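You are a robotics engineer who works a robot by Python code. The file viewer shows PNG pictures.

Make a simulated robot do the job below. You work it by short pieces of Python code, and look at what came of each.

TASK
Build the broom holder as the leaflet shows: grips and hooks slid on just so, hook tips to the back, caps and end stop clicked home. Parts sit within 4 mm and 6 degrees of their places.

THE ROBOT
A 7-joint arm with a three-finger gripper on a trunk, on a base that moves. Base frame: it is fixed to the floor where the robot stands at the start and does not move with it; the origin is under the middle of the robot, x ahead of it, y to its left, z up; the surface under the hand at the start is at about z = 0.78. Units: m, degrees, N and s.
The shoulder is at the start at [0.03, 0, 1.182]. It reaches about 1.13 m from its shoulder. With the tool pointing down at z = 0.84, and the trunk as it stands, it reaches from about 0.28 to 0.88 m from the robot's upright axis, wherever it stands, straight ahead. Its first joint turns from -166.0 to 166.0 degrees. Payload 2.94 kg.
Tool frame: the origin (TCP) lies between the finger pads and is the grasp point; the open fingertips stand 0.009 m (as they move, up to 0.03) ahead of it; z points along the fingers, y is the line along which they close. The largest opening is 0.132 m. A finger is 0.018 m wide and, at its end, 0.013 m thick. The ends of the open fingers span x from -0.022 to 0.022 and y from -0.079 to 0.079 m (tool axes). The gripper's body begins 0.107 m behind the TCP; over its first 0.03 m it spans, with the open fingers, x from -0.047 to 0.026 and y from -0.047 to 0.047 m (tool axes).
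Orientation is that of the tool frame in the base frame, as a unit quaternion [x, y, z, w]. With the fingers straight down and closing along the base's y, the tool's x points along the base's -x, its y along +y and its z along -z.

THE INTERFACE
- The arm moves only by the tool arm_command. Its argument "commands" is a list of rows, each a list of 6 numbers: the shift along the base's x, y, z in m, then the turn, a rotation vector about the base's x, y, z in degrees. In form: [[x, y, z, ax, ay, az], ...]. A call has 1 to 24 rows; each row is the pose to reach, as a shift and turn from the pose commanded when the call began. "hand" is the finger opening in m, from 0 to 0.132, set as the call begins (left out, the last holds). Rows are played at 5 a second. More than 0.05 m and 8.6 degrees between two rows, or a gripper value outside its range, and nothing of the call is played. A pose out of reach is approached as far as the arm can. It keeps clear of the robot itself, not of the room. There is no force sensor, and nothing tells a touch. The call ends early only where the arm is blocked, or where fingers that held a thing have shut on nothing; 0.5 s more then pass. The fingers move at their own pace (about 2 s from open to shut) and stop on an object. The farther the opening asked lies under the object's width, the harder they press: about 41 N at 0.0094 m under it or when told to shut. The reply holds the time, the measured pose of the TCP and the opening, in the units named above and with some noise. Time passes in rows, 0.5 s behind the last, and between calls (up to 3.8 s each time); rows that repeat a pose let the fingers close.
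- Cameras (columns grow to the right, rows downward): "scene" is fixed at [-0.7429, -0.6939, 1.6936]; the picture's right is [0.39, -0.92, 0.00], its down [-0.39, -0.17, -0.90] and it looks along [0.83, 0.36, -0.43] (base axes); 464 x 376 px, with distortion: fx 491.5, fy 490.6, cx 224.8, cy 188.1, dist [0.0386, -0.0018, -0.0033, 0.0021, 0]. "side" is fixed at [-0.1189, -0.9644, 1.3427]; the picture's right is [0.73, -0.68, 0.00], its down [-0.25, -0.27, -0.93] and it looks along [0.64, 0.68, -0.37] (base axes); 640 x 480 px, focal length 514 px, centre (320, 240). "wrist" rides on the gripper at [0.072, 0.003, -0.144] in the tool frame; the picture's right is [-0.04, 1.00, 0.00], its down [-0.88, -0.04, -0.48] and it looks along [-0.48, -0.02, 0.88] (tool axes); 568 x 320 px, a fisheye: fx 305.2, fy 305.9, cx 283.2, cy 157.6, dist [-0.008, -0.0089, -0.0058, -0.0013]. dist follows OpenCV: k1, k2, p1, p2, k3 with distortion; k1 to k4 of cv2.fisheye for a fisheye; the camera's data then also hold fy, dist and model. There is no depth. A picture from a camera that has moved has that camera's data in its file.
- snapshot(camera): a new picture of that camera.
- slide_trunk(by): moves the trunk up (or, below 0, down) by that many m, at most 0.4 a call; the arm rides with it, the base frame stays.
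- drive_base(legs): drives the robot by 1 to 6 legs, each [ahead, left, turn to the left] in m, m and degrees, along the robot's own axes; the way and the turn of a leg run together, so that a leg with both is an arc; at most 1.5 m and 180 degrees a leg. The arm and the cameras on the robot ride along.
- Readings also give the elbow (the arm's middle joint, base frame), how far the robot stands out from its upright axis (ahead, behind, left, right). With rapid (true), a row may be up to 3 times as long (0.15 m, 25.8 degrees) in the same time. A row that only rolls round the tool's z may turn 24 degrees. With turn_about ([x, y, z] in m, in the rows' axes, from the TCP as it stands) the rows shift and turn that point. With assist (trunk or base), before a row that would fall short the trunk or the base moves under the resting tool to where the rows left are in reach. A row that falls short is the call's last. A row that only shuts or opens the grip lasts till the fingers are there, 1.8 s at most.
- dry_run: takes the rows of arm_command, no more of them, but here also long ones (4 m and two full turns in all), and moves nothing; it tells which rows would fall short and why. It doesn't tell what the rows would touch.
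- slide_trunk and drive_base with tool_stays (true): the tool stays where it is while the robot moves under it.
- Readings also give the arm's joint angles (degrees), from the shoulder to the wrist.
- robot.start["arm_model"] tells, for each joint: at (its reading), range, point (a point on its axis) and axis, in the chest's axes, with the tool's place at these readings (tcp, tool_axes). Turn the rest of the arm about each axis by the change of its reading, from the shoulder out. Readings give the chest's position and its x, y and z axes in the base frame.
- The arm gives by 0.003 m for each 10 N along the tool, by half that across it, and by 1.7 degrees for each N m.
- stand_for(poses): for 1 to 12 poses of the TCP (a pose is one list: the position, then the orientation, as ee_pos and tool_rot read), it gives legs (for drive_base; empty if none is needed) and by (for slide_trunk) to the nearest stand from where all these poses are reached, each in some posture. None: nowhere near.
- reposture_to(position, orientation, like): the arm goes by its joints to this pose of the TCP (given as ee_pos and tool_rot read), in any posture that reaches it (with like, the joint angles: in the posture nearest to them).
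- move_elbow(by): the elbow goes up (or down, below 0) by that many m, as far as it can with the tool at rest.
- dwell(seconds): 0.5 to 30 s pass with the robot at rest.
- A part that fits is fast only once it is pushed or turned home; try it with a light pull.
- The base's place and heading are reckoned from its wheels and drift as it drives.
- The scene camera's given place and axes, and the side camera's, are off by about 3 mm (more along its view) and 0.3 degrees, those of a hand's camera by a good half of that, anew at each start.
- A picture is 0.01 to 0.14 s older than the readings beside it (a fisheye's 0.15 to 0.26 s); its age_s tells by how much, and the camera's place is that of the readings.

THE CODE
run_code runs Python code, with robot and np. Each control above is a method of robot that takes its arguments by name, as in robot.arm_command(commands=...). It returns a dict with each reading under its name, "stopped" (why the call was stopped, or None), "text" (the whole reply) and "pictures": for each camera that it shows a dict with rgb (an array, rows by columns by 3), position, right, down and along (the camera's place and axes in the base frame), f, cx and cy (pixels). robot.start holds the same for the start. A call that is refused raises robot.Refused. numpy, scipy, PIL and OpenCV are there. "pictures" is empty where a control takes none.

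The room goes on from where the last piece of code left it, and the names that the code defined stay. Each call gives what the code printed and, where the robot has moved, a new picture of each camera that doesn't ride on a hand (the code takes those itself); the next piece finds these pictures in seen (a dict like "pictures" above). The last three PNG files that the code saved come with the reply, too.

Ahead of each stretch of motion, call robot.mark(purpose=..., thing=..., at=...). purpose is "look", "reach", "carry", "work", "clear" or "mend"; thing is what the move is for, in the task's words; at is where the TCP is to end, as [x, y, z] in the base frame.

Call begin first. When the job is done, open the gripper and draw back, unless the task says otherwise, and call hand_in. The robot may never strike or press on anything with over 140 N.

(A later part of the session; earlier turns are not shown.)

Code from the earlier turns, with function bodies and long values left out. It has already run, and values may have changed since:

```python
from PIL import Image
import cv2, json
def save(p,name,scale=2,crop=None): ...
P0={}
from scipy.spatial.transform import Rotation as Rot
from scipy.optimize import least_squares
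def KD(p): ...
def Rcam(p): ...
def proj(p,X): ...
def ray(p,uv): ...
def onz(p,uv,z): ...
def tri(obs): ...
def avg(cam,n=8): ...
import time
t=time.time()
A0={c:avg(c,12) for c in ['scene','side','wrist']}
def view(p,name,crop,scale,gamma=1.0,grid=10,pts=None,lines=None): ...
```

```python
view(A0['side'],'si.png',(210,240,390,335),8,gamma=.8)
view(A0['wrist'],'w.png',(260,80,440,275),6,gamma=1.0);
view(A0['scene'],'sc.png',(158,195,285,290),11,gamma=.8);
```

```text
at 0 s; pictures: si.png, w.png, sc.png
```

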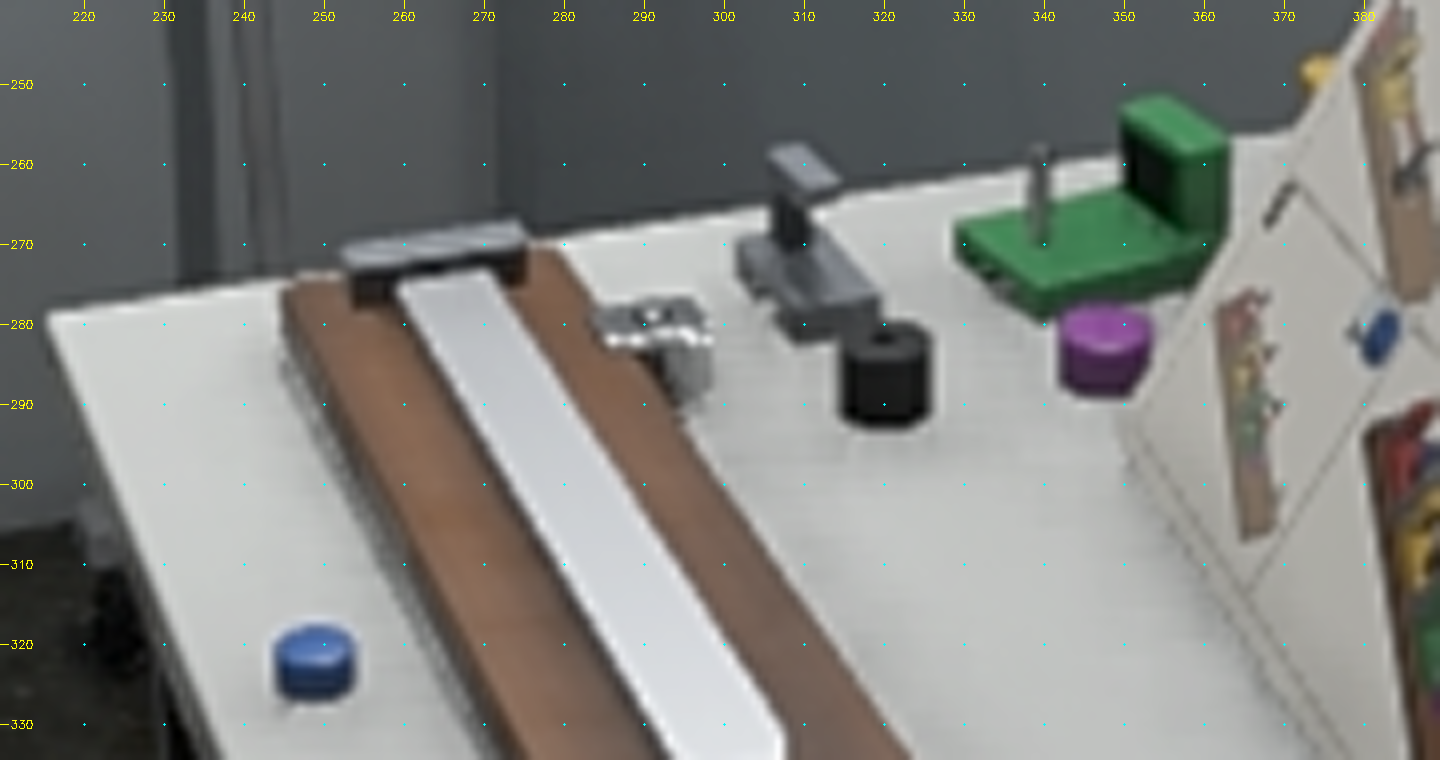

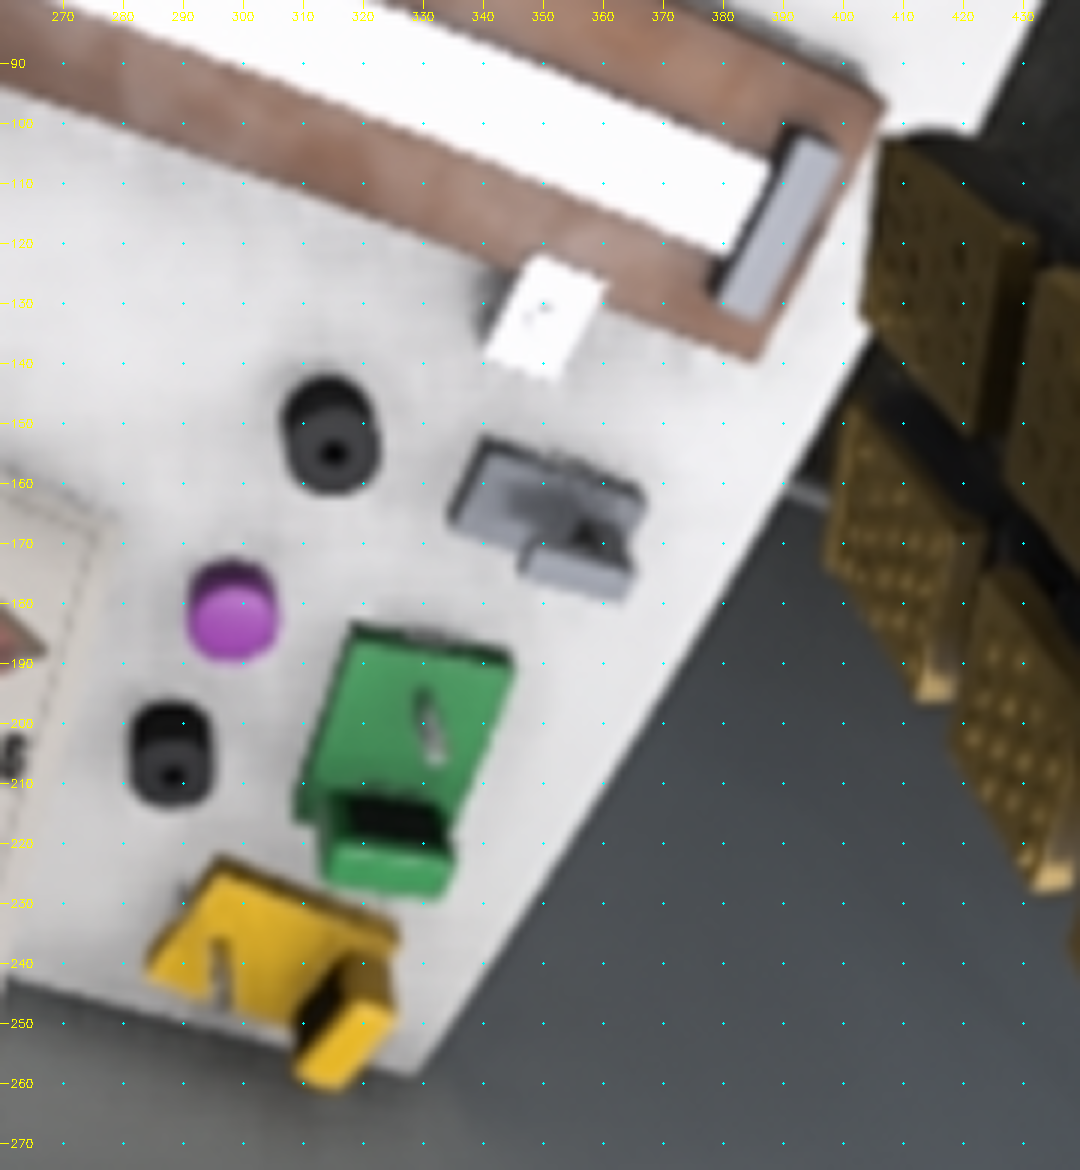

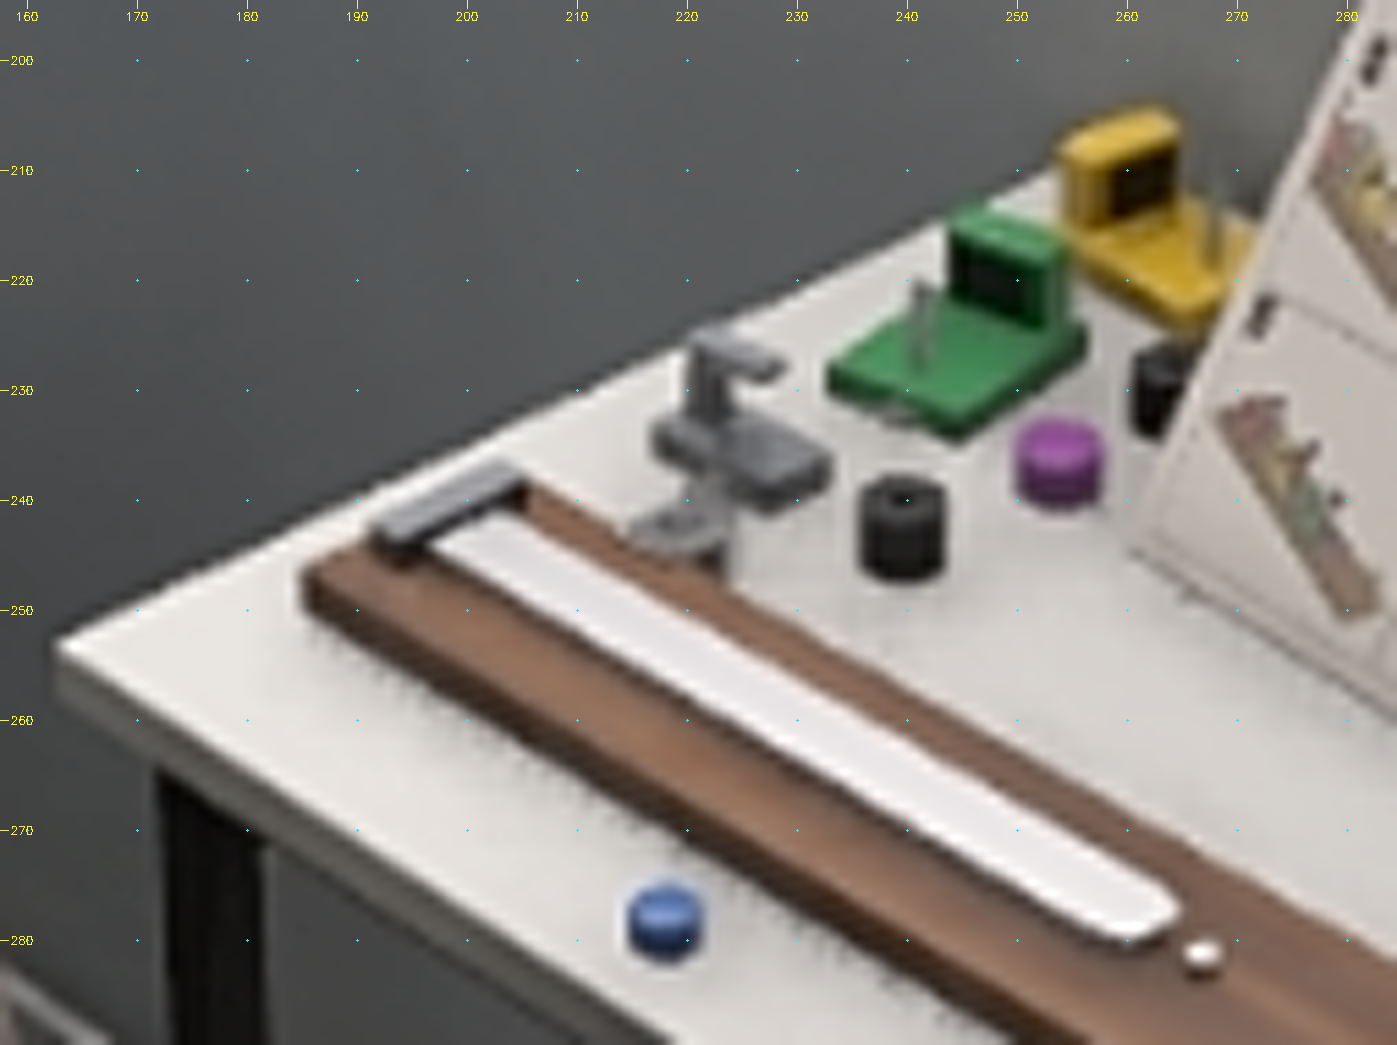

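```python
def cv_(x0,y0,s): return lambda X,Y:(x0+(X+.5)/s-.5,y0+(Y+.5)/s-.5)
s1=cv_(285,320,9); w1=cv_(45,0,7); c1=cv_(250,265,8)
s2=cv_(210,240,8); w2=cv_(260,80,6); c2=cv_(158,195,11)
s3=cv_(345,175,6); c3=cv_(255,160,8); w3=cv_(0,70,5)
OBS={
'bd_nf':dict(side=s1(163,597),wrist=w1(744,37),scene=c1(309,348)),
'bd_nb':dict(side=s1(598,492),wrist=w1(656,394),scene=c1(459,240)),
'bd_ff':dict(side=s2(281,290),wrist=w2(888,103),scene=c2(301,574)),
'bd_fb':dict(side=s2(556,250),wrist=w2(755,364)),
'stud':dict(side=s1(185,186),wrist=w1(1142,353),scene=c1(138,133)),
'cap1':dict(side=s1(477,660),wrist=w1(591,213),scene=c1(463,338)),
'cap2':dict(side=s1(800,590),wrist=w1(539,464),scene=c1(573,259)),
'cap3':dict(side=s2(315,648),wrist=(765/2.5-.3,72/2.5-.3),scene=c2(666,910)),
'rpin':dict(side=s1(720,672),wrist=w1(318,270),scene=c1(641,312)),
'r_c1':dict(side=s1(551,877),wrist=w1(407,126),scene=c1(584,425)),
'r_c2':dict(side=s1(742,715),wrist=w1(455,328),scene=c1(596,328)),
'roll1':dict(side=s2(885,339),wrist=w2(333,453),scene=c2(903,498)),
'roll3':dict(side=(210+1036/4-.375,170+1001/4-.375),wrist=w1(79,674),scene=c1(1054,297)),
'purple':dict(side=s2(1106,324),wrist=w2(233,622),scene=c2(1060,444)),
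'gpin':dict(side=s2(1041,151),wrist=w2(436,758),scene=c2(921,283)),
'g_c1':dict(side=s2(955,225),wrist=w2(516,666),scene=c2(827,366)),
'g_c2':dict(side=s2(1035,287),wrist=w2(352,640),scene=c2(957,411)),
'clampscrew':dict(side=s1(538,304),wrist=w1(838,497),scene=c1(358,150)),
'stop_a':dict(side=s2(353,270),wrist=w2(800,132),scene=c2(397,541)),
'stop_b':dict(side=s2(528,243),wrist=w2(716,308),scene=c2(527,474)),
'rail_a':dict(side=s2(396,286),wrist=w2(772,166),scene=c2(429,541)),
'rail_b':dict(side=s2(487,270),wrist=w2(727,256),scene=c2(505,513)),
'tab_c':dict(side=s2(45,315),wrist=(1093/2.5-.3,178/2.5-.3),scene=c2(52,645)),
'lf_tl':dict(side=s3(435,37),scene=c3(322,42)),
'lf_tr':dict(side=s3(1139,482),scene=c3(1177,403)),
'lf_br':dict(side=s3(487,1437),scene=c3(817,1162),wrist=w3(413,52)),
'lf_bl':dict(side=s3(25,718),scene=c3(42,675),wrist=w3(1402,478)),
}
X0={}
for k,o in OBS.items():
    X,f=tri([(A0[c],uv) for c,uv in o.items()]); X0[k]=X
    print(k,X.round(4),f.round(1))
```

```text
bd_nf [ 0.3457 -0.4277  0.799 ] [ 0.3 -0.7  1.3 -1.   2.5  0.3]
bd_nb [ 0.4272 -0.4616  0.7999] [ 0.3 -0.9  1.5 -1.3  2.9 -0. ]
bd_ff [ 0.5249 -0.0083  0.7946] [-0.   0.3  1.  -0.2  1.8  0.1]
bd_fb [ 0.6065 -0.0441  0.7956] [ 0.7 -0.2  0.3 -0.5]
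stud [ 0.4325 -0.3369  0.8075] [ 0.5 -0.7  1.4 -1.1  2.9  0.1]
cap1 [ 0.3802 -0.4756  0.7939] [ 0.2 -0.9  1.5 -1.2  3.   0.1]
cap2 [ 0.4403 -0.5016  0.7931] [ 0.2 -1.2  1.6 -1.3  3.1  0.3]
cap3 [ 0.4107 -0.1843  0.7921] [ 0.1 -0.1  1.1 -0.5  2.4  0.3]
rpin [ 0.3777 -0.5364  0.8276] [ 0.1 -0.9  1.7 -1.3  3.1 -0.2]
r_c1 [ 0.3476 -0.5257  0.7951] [ 0.  -1.1  1.5 -1.   3.   0.7]
r_c2 [ 0.4024 -0.5194  0.7951] [-0.5 -1.   1.5 -0.7  3.5  0.4]
roll1 [ 0.6258 -0.1723  0.805 ] [ 0.3 -0.4  1.2 -0.7  2.6  0.2]
roll3 [ 0.4695 -0.665   0.8059] [-0.  -1.5  2.1 -1.6  3.4  0.4]
purple [ 0.6867 -0.2027  0.7999] [-0.1 -0.3  1.1 -0.6  2.5 -0.1]
gpin [ 0.7226 -0.1407  0.8265] [ 0.3 -0.6  1.3 -0.8  2.6  0.1]
g_c1 [ 0.7137 -0.1103  0.7926] [-0.  -0.2  1.1 -0.5  2.4  0.2]
g_c2 [ 0.6969 -0.1644  0.7965] [ 0.4 -0.7  1.4 -0.9  2.8  0.2]
clampscrew [ 0.458  -0.4152  0.8054] [ 0.3 -0.9  1.4 -1.2  3.   0. ]
stop_a [ 0.5281 -0.042   0.8123] [-0.1  0.2  1.1 -0.2  2.2  0.3]
stop_b [ 0.5804 -0.0622  0.8121] [ 0.4 -0.   1.3 -0.5  2.3  0.4]
rail_a [ 0.5405 -0.0469  0.8053] [ 0.  -0.   1.2 -0.3  2.3  0.6]
rail_b [ 0.5672 -0.0585  0.8056] [ 0.4  0.1  1.1 -0.5  1.8  0. ]
tab_c [0.4795 0.0546 0.7785] [ 0.   0.5  1.3 -0.2  2.   0.4]
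lf_tl [ 0.8108 -0.2932  1.038 ] [-0.1  0.3  0.2 -0.4]
lf_tr [ 0.6088 -0.6647  1.0332] [-0.  0.  0. -0.]
lf_br [ 0.4526 -0.6011  0.7869] [ 0.3 -1.4  3.1  0.4  1.9 -1.7]
lf_bl [ 0.6549 -0.236   0.7864] [-0.4 -0.5  2.4  0.4  0.9 -0.3]
at 0 s; pictures: none, as the robot has not moved
```

```python
def corr(p,d):
    # d: translation (camera axes, m) and rotation (camera axes, rad)
    q=dict(p); R=Rcam(p)
    q['position']=p['position']+R.T@d[:3]
    R2=(R.T@Rot.from_rotvec(d[3:6]).as_matrix()).T
    q['right'],q['down'],q['along']=R2
    return q
keys=[k for k in OBS if not k.startswith('lf')]
cams=['scene','side','wrist']
def res(x):
    C={c:corr(A0[c],x[6*i:6*i+6]) for i,c in enumerate(cams)}
    r=[]
    for j,k in enumerate(keys):
        X=x[18+3*j:21+3*j]
        for c,uv in OBS[k].items(): r+=list((proj(C[c],X)[0]-uv)/.3)
    for i,s in enumerate([1,1,.55]):
        r+=list(x[6*i:6*i+3]/(np.array([.003,.003,.005])*s))+list(x[6*i+3:6*i+6]/(np.radians(.3)*s))
    return np.array(r)
s=least_squares(res,np.r_[np.zeros(18),np.concatenate([X0[k] for k in keys])],x_scale=.001)
DC={c:s.x[6*i:6*i+6] for i,c in enumerate(cams)}
for c in cams: print(c,(DC[c][:3]*1000).round(1),np.degrees(DC[c][3:]).round(2))
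print(np.sqrt(np.mean(s.fun**2)))
B0={c:corr(A0[c],DC[c]) for c in cams}
for k,o in OBS.items():
    X,f=tri([(B0[c],uv) for c,uv in o.items()]); X0[k]=X
    print(k,X.round(4),f.round(1))
def rect(p,o,ax,ay,W,H):
    gx,gy=np.meshgrid((np.arange(W)+.5)/W,(np.arange(H)+.5)/H)
    X=o+gx.reshape(-1,1)*ax+gy.reshape(-1,1)*ay
    uv=proj(p,X).astype(np.float32).reshape(H,W,2)
    return cv2.remap(p['rgb'],uv[...,0],uv[...,1],cv2.INTER_CUBIC)
def leaf(p,name):
    im=rect(p,X0['lf_tl'],X0['lf_tr']-X0['lf_tl'],X0['lf_bl']-X0['lf_tl'],1400,1000); Image.fromarray(im).save(name)
leaf(B0['side'],'si.png'); leaf(B0['wrist'],'w.png')
view(A0['side'],'sc.png',(440,380,560,450),11,gamma=.5);
```

```text
scene [ 0.1 -1.7 -2.7] [ 0.03  0.32 -0.1 ]
side [ 0.3 -0.7  2.8] [ 0.13 -0.01 -0.31]
wrist [-0.2 -0.6  1.3] [0.01 0.14 0.06]
0.5460535824716031
bd_nf [ 0.3473 -0.4277  0.8008] [ 0.1  0.  -0.2  0.  -0.4  0.1]
bd_nb [ 0.4284 -0.4616  0.802 ] [ 0.1  0.1  0.  -0.1 -0.1 -0.2]
bd_ff [ 0.5236 -0.0121  0.8001] [-0.1  0.1 -0.1  0.1 -0.2 -0.2]
bd_fb [ 0.6049 -0.0452  0.7997] [ 0.2 -0.   0.1 -0.1]
stud [ 0.4334 -0.3371  0.8097] [ 0.2 -0.   0.1 -0.2  0.1 -0.1]
cap1 [ 0.3817 -0.4756  0.7958] [ 0.1  0.   0.  -0.1 -0.  -0.1]
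cap2 [ 0.4415 -0.5016  0.7953] [ 0.1 -0.1  0.1 -0.1  0.1  0.1]
cap3 [ 0.4114 -0.1855  0.7952] [-0.1 -0.  -0.1  0.1 -0.1  0. ]
rpin [ 0.3792 -0.5363  0.8295] [ 0.   0.2  0.1 -0.1  0.  -0.4]
r_c1 [ 0.3493 -0.5258  0.797 ] [-0.1 -0.1 -0.1  0.2 -0.1  0.3]
r_c2 [ 0.4038 -0.5194  0.7972] [-0.6  0.1 -0.1  0.5  0.5  0.1]
roll1 [ 0.6244 -0.1739  0.8092] [ 0.  -0.1  0.  -0.  -0.   0.1]
roll3 [ 0.4705 -0.6651  0.8089] [ 0.1 -0.2  0.2 -0.2  0.1  0. ]
purple [ 0.685  -0.2042  0.804 ] [-0.3  0.3 -0.2  0.3 -0.1 -0.2]
gpin [ 0.7198 -0.1429  0.8312] [ 0.1 -0.1  0.1 -0.1  0.1  0.1]
g_c1 [ 0.7108 -0.113   0.7979] [-0.3  0.1 -0.1  0.2 -0.   0. ]
g_c2 [ 0.6947 -0.1663  0.801 ] [ 0.2 -0.2  0.2 -0.2  0.2  0.2]
clampscrew [ 0.4589 -0.4152  0.8076] [ 0.1  0.   0.  -0.1  0.  -0.1]
stop_a [ 0.5268 -0.0453  0.8175] [-0.2  0.  -0.   0.1  0.1  0. ]
stop_b [ 0.5785 -0.0653  0.8173] [ 0.2 -0.1  0.1 -0.1  0.1  0.1]
rail_a [ 0.5391 -0.0501  0.8105] [-0.1 -0.2 -0.   0.1  0.1  0.3]
rail_b [ 0.5655 -0.0616  0.8108] [ 0.2  0.  -0.1 -0.1 -0.4 -0.2]
tab_c [0.4786 0.05   0.7841] [ 0.1  0.1  0.2 -0.1  0.2 -0. ]
lf_tl [ 0.788  -0.3083  1.0502] [ 0.  -0.1 -0.1  0.1]
lf_tr [ 0.5836 -0.6736  1.0485] [ 0.1 -0.3 -0.2  0.6]
lf_br [ 0.4538 -0.6012  0.7896] [ 0.3 -0.2 -0.1  0.1  0.1 -0.3]
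lf_bl [ 0.6538 -0.2371  0.7902] [-0.6  0.2 -0.3  0.4 -0.4  0.6]
at 0 s; pictures: si.png, w.png, sc.png
```

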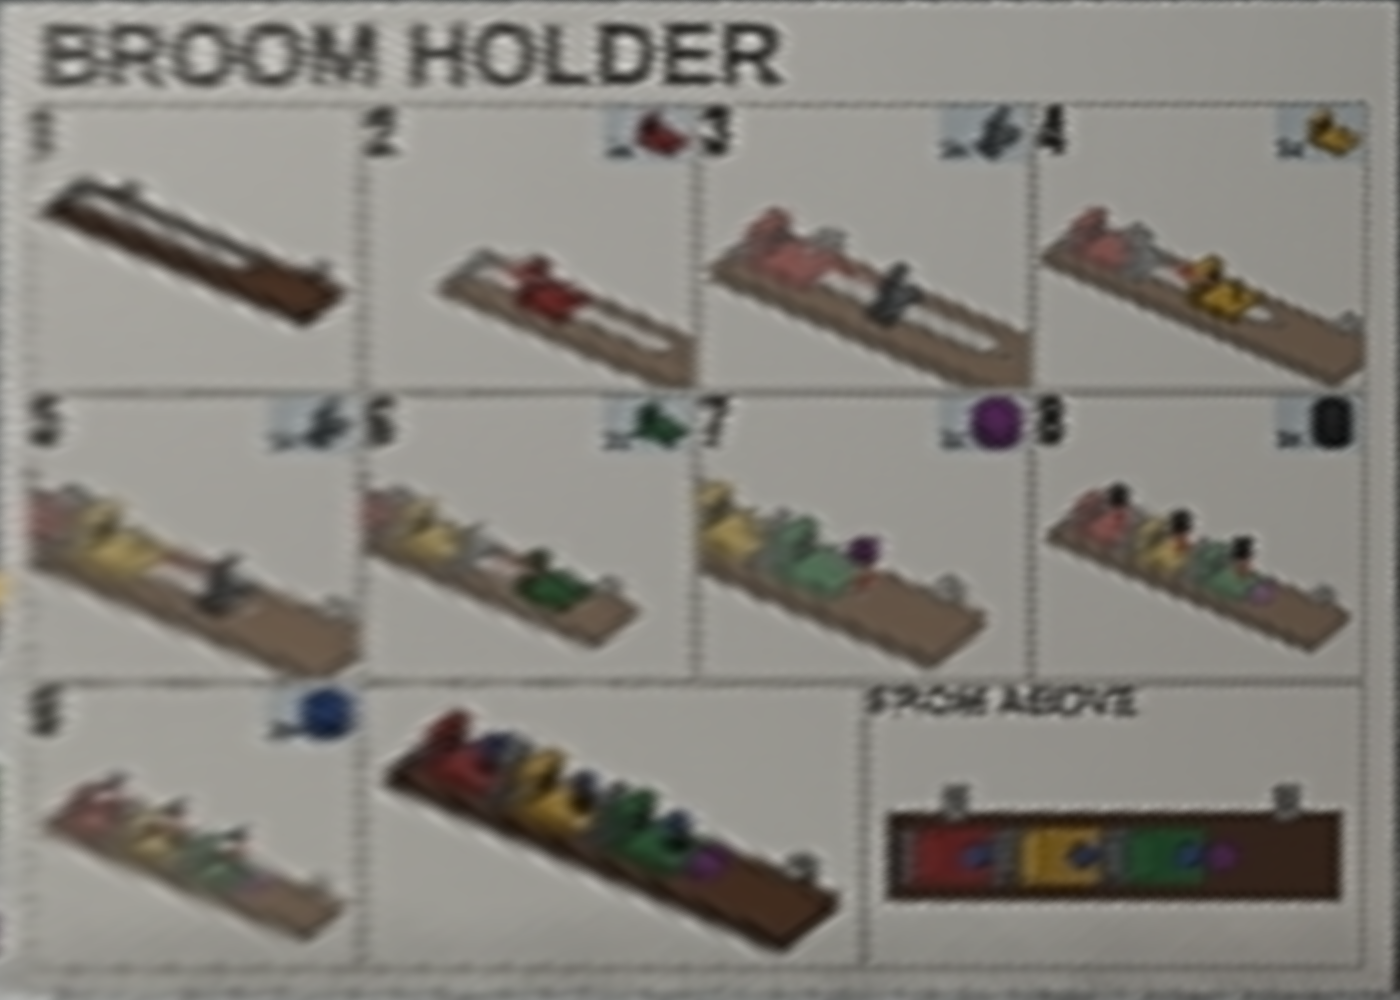

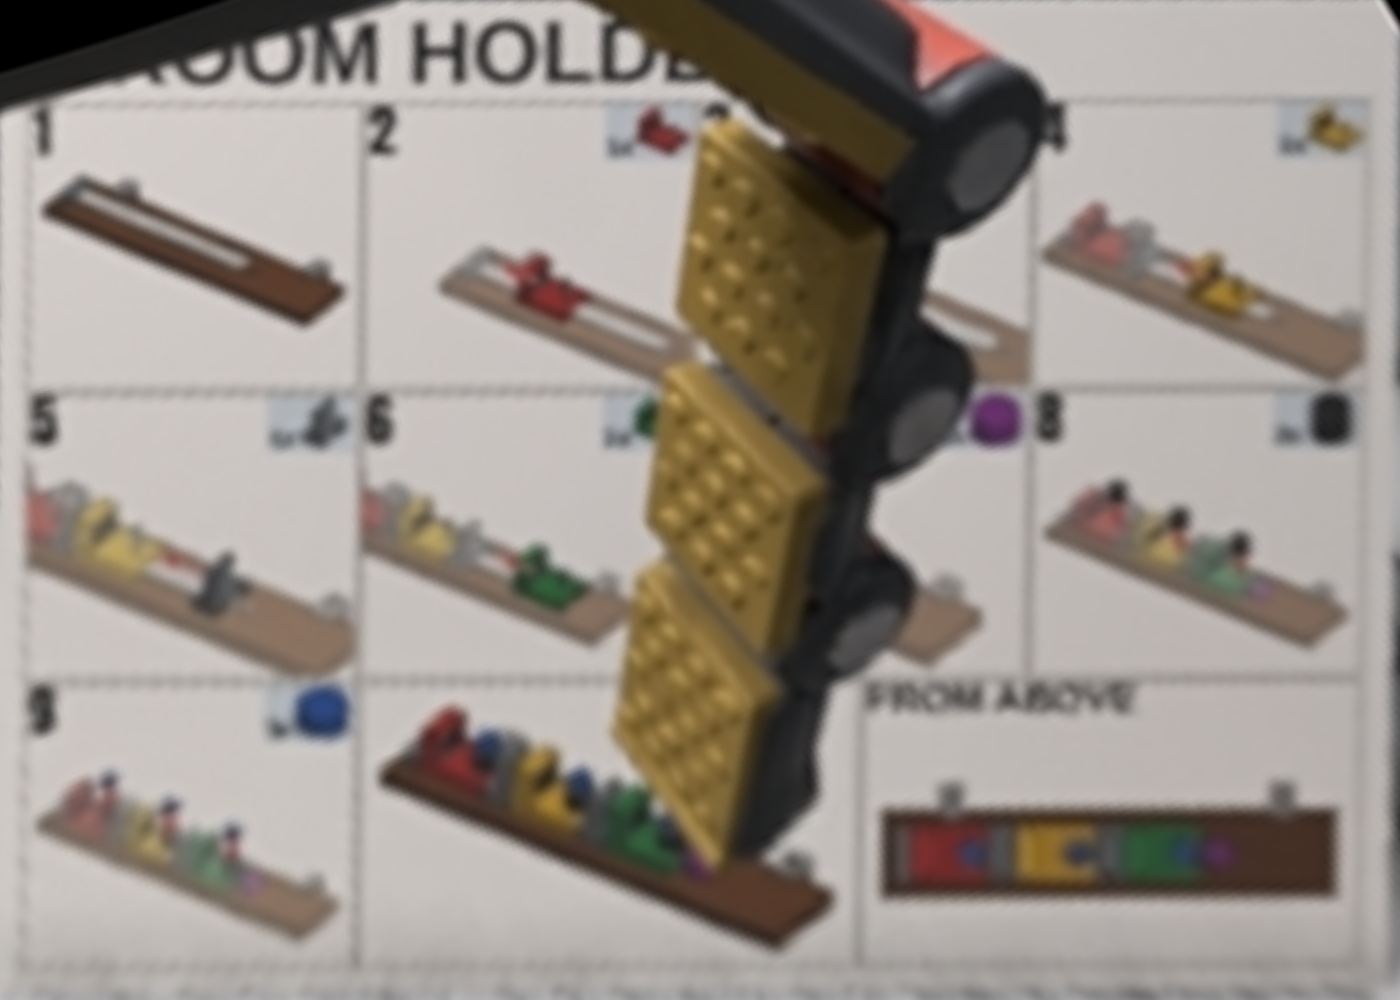

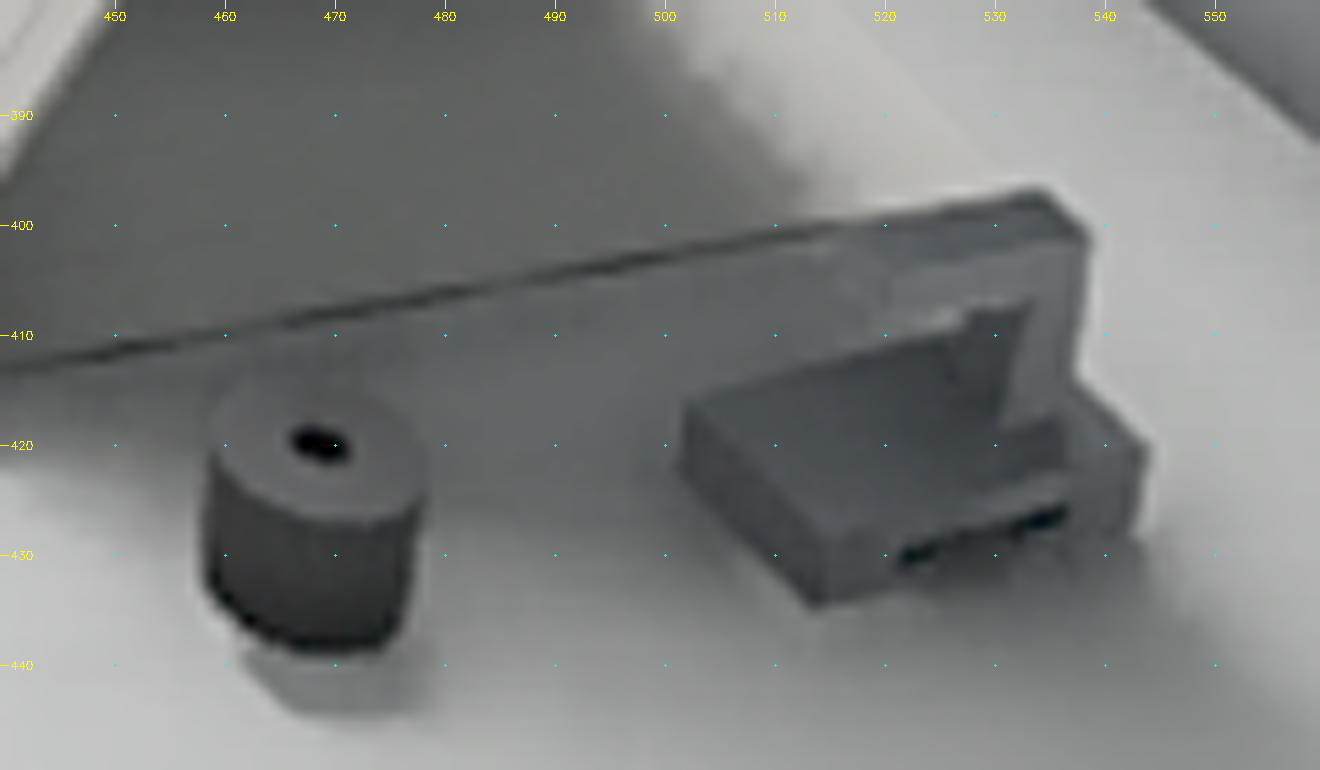

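```python
for i in range(6):
    r=robot.snapshot(camera='wrist'); p=r['pictures']['wrist']
    print([k for k in r], p['position'],p['right'],p['along'])
print(A0['wrist']['position'],Rcam(A0['wrist']))
print(robot.dry_run(commands=[[-0.065,-0.335,-0.2,0,0,-83]]))
```

```text
['stopped', 'text', 'taken', 'pictures'] [ 0.3755 -0.2193  1.277 ] [ 4.390e-02  9.991e-01 -3.000e-04] [ 0.4742 -0.0212 -0.8802]
['stopped', 'text', 'taken', 'pictures'] [ 0.3755 -0.2193  1.277 ] [ 4.390e-02  9.991e-01 -3.000e-04] [ 0.4742 -0.0212 -0.8802]
['stopped', 'text', 'taken', 'pictures'] [ 0.3755 -0.2193  1.277 ] [ 4.390e-02  9.991e-01 -3.000e-04] [ 0.4742 -0.0212 -0.8802]
['stopped', 'text', 'taken', 'pictures'] [ 0.3755 -0.2193  1.277 ] [ 4.390e-02  9.991e-01 -3.000e-04] [ 0.4742 -0.0212 -0.8802]
['stopped', 'text', 'taken', 'pictures'] [ 0.3755 -0.2193  1.277 ] [ 4.390e-02  9.991e-01 -3.000e-04] [ 0.4742 -0.0212 -0.8802]
['stopped', 'text', 'taken', 'pictures'] [ 0.3755 -0.2193  1.277 ] [ 4.390e-02  9.991e-01 -3.000e-04] [ 0.4742 -0.0212 -0.8802]
[ 0.3755 -0.2193  1.277 ] [[ 4.39236105e-02  9.99034834e-01 -3.42223176e-04]
 [ 8.79337060e-01 -3.84983826e-02  4.74641138e-01]
 [ 4.74169855e-01 -2.11488820e-02 -8.80179342e-01]]
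{'stopped': None, 'text': 'every row is in reach', 'every row is in reach': '', 'pictures': {}}
at 0 s; pictures: scene, side
```

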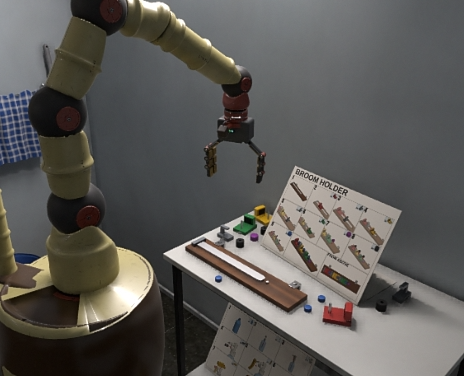

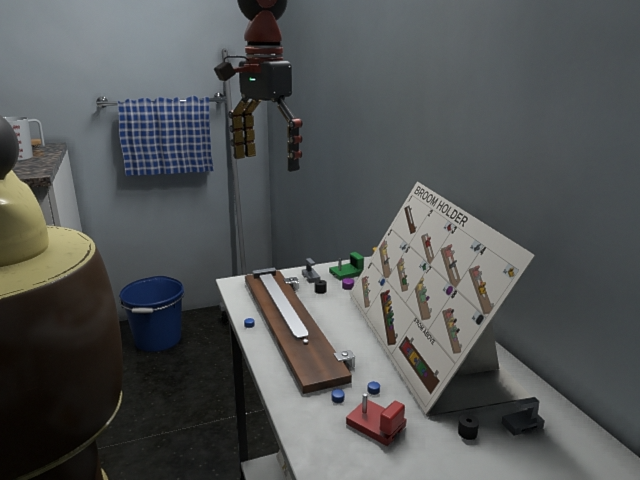

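```python
R0=np.diag([-1.,1,-1])
def Rz(a): return Rot.from_euler('z',a,degrees=True).as_matrix()
CMD=np.array([0.4456,-0.2211,1.1323,0.0])   # commanded x,y,z,yaw
LOG=[]; LAST=robot.start
def meas(r):
    R=Rot.from_quat(r['tool_rot']).as_matrix()@R0.T
    yaw=np.degrees(np.arctan2(R[1,0],R[0,0])); z=(R@R0)[:,2]
    return np.r_[r['ee_pos'],yaw],np.degrees(z[:2])
def play(poses,hand=None,**kw):
    global CMD,LAST
    poses=np.atleast_2d(np.array(poses,float)); n=len(poses)
    for ch in np.array_split(poses,int(np.ceil(n/24))):
        rows=[[*map(float,(q[:3]-CMD[:3])),0.,0.,float(q[3]-CMD[3])] for q in ch]
        a=dict(commands=rows,**kw)
        if hand is not None: a['hand']=float(hand)
        r=robot.arm_command(**a); LAST=r; CMD=ch[-1].copy()
        m,t=meas(r); e=m-CMD; e[3]=(e[3]+180)%360-180
        LOG.append((CMD.copy(),{k:v for k,v in r.items() if k!='pictures'}))
        print('t',r['time_s'],'cmd',CMD.round(4),'err mm',(e[:3]*1000).round(1),'yaw',e[3].round(2),'tilt',t.round(2),'gap',r['finger_gap'],'J',r['joint angles'],'stop',r['stopped'])
        if r['stopped']: print(r['text']); raise RuntimeError('stopped')
    return r
def path(wps,v=0.04,w=8.3,blend=0.04,acc=3,start=None):
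    W=np.vstack([CMD if start is None else start,np.array(wps,float)])
    pts=[W[0]]
    for i in range(1,len(W)-1):
        a,b,c=W[i-1],W[i],W[i+1]
        la=max(np.linalg.norm((b-a)[:3]),1e-6); lc=max(np.linalg.norm((c-b)[:3]),1e-6)
        p0=b+(a-b)*min(.5,blend/la); p2=b+(c-b)*min(.5,blend/lc)
        pts+=list(np.linspace(pts[-1],p0,30)[1:])
        for t in np.linspace(0,1,30)[1:]: pts.append((1-t)**2*p0+2*t*(1-t)*b+t*t*p2)
    pts+=list(np.linspace(pts[-1],W[-1],30)[1:]); pts=np.array(pts)
    d=np.diff(pts,axis=0); c=np.maximum(np.linalg.norm(d[:,:3],axis=1)/v,np.abs(d[:,3])/w)+1e-9
    S=np.r_[0,np.cumsum(c)]; n=1
    while True:
        i=np.arange(n); sp=np.minimum(1,np.minimum(i+1,n-i)/acc)
        if sp.sum()>=S[-1]: break
        n+=1
    s=np.cumsum(sp)/sp.sum()*S[-1]
    return np.c_[[np.interp(s,S,pts[:,k]) for k in range(4)]].T
def go(wps,hand=None,assist=None,**kw):
    if np.ndim(wps)==1: wps=[wps]
    return play(path(wps,**kw),hand,**({'assist':assist} if assist else {}))
WV={}
def look(name,n=6,cams=('wrist',)):
    for c in cams:
        p=avg(c,n); p['cmd']=CMD.copy(); p['ee']=np.array(LAST['ee_pos']); p['q']=np.array(LAST['tool_rot']); p['gap']=LAST['finger_gap']; p['cam']=c
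        WV[name if c=='wrist' else name+'_'+c]=p
        if c=='wrist':
            Rt=Rot.from_quat(p['q']).as_matrix()
            print('cam in tool',(Rt.T@(p['position']-p['ee'])*1000).round(2),(Rcam(p)@Rt).round(4).tolist())
    return WV.get(name)
robot.mark(purpose='reach',thing='red grip',at=[0.381,-0.560,0.82])
r=go([[0.385,-0.53,0.96,-75],[0.381,-0.560,0.885,-83.3]],hand=0.08,blend=.1)
print(r['text'], list(r['pictures']))
p=look('red_h',cams=('wrist','side','scene'))
view(p,'w.png',(0,0,568,320),2.5,grid=20); view(WV['red_h_side'],'si.png',(300,250,480,460),6,gamma=.8);
```

```text
t 3.2 cmd [  0.381  -0.56    0.885 -83.3  ] err mm [ 0.2 -0.7  1. ] yaw 0.19 tilt [-0.08 -0.09] gap 0.0804 J [58.0, 35.4, 26.3, 75.7, 0.0, 42.4, 25.1] stop None
time_s: 3.2
ee_pos: [0.3812, -0.5607, 0.886]
tool_rot: [0.663, 0.748, -0.001, 0.0]
finger_gap: 0.0804
joint angles: [58.0, 35.4, 26.3, 75.7, 0.0, 42.4, 25.1]
elbow: [0.2153, -0.2948, 1.4363]
joints allow a turn about the tool's z of: [140.0, -190.0]
trunk travel left (down, up): [-0.246, 0.294]
robot x, y, heading: [0.0007, 0.003, -0.0]
stands out: [0.445, 0.27, 0.27, 0.627]
chest position: [0.0024, -0.0041, 1.182]
chest axes: [[1.0, 0.0, -0.0032], [0.0001, 1.0, 0.0035], [0.0032, -0.0035, 1.0]] []
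cam in tool [  71.17    2.77 -143.9 ] [[-0.0423, 0.9991, -0.0013], [-0.8788, -0.0378, -0.4756], [-0.4753, -0.019, 0.8796]]
at 3 s; pictures: scene, side, w.png, si.png
```

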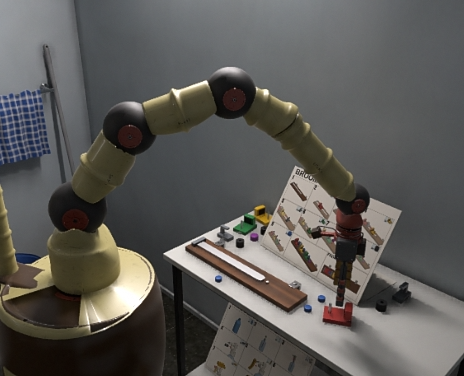

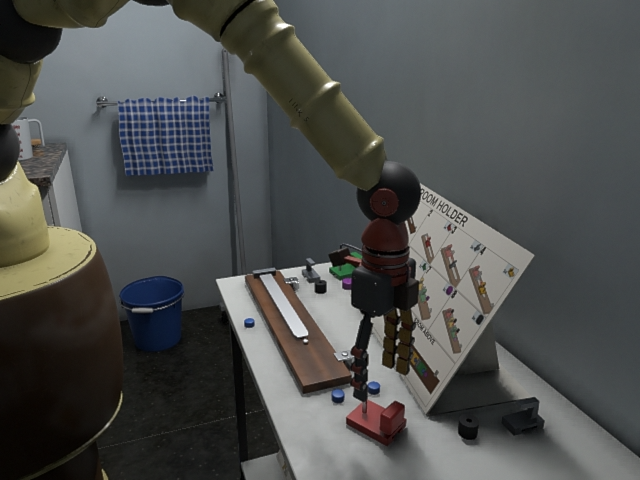

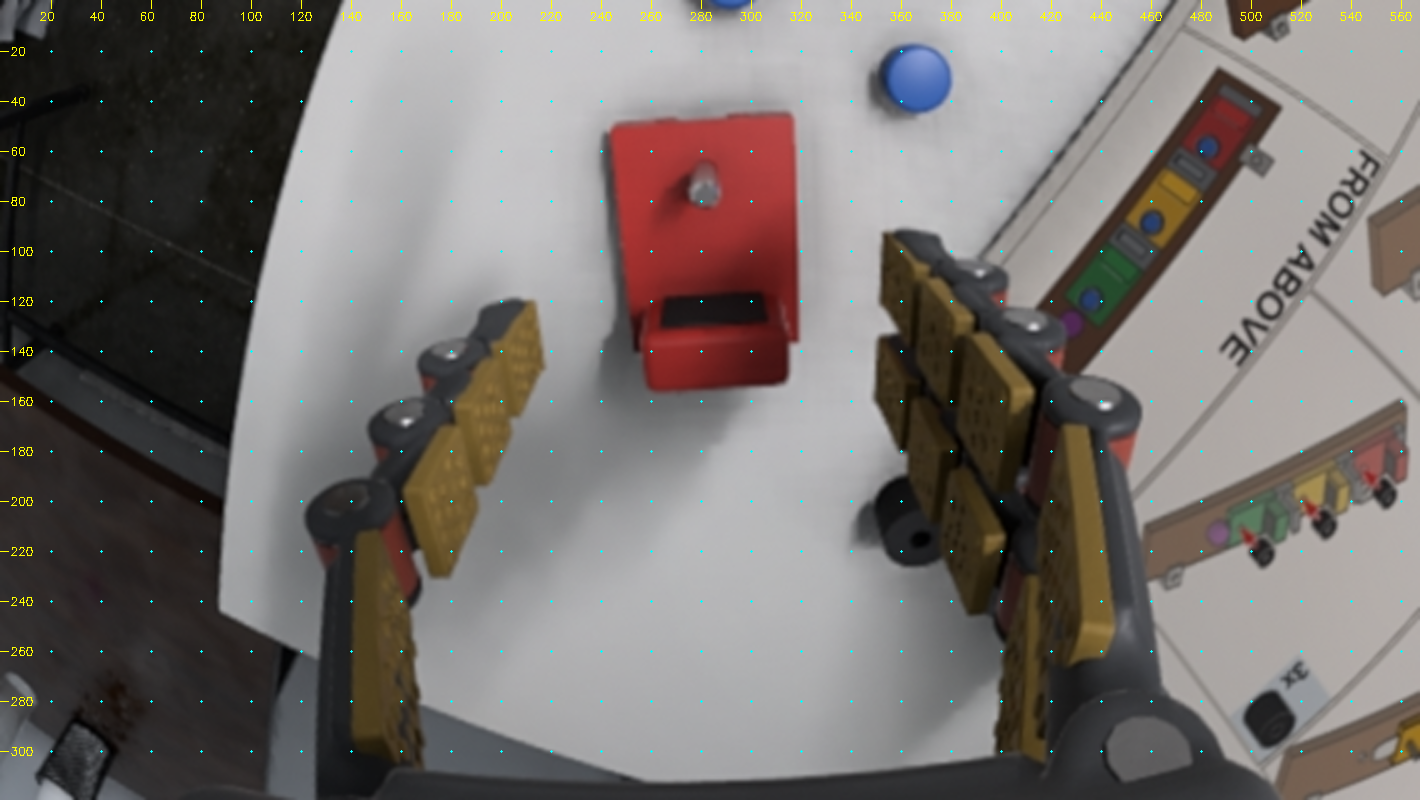

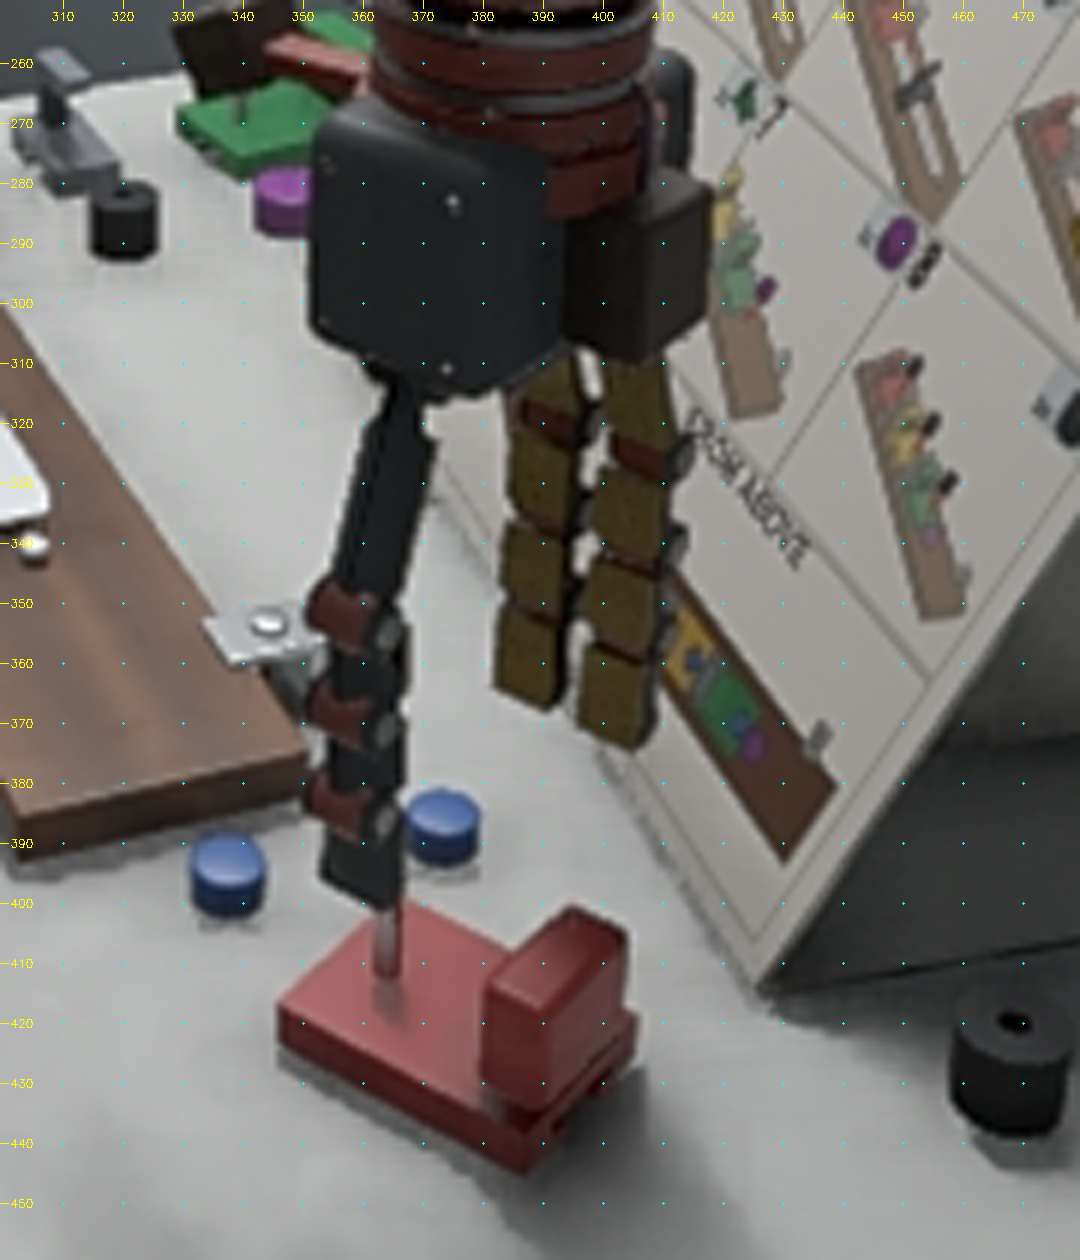

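```python
RCT=np.array([[-0.0423, 0.9991, -0.0010], [-0.8788, -0.0380, -0.4756], [-0.4753, -0.0192, 0.8796]]); u_,s_,vt_=np.linalg.svd(RCT); RCT=u_@vt_
TCT=np.array([0.072,0.003,-0.144])
def toolpose(p):
    Rt=Rcam(p).T@RCT; return p['position']-Rt@TCT,Rt
for q,c in [(A0['wrist'],[0.4456,-0.2211,1.1323]),(p,CMD[:3])]:
    t,Rt=toolpose(q); print(t.round(4),((t-c)*1000).round(1),Rt.round(4))
view(p,'w.png',(190,10,400,180),7,gamma=.8)
view(WV['red_h_side'],'si.png',(340,345,420,455),11,gamma=.7);
view(WV['red_h_scene'],'sc.png',(310,265,370,335),14,gamma=.7);
```

```text
[ 0.4473 -0.2226  1.1329] [ 1.7 -1.5  0.6] [[-1.      0.0015 -0.0012]
 [ 0.0015  1.     -0.0014]
 [ 0.0012 -0.0014 -1.    ]]
[ 0.3811 -0.5615  0.8859] [ 0.1 -1.5  0.9] [[-0.1201  0.9928 -0.0011]
 [ 0.9928  0.1201 -0.0015]
 [-0.0013 -0.0013 -1.    ]]
at 3 s; pictures: w.png, si.png, sc.png
```

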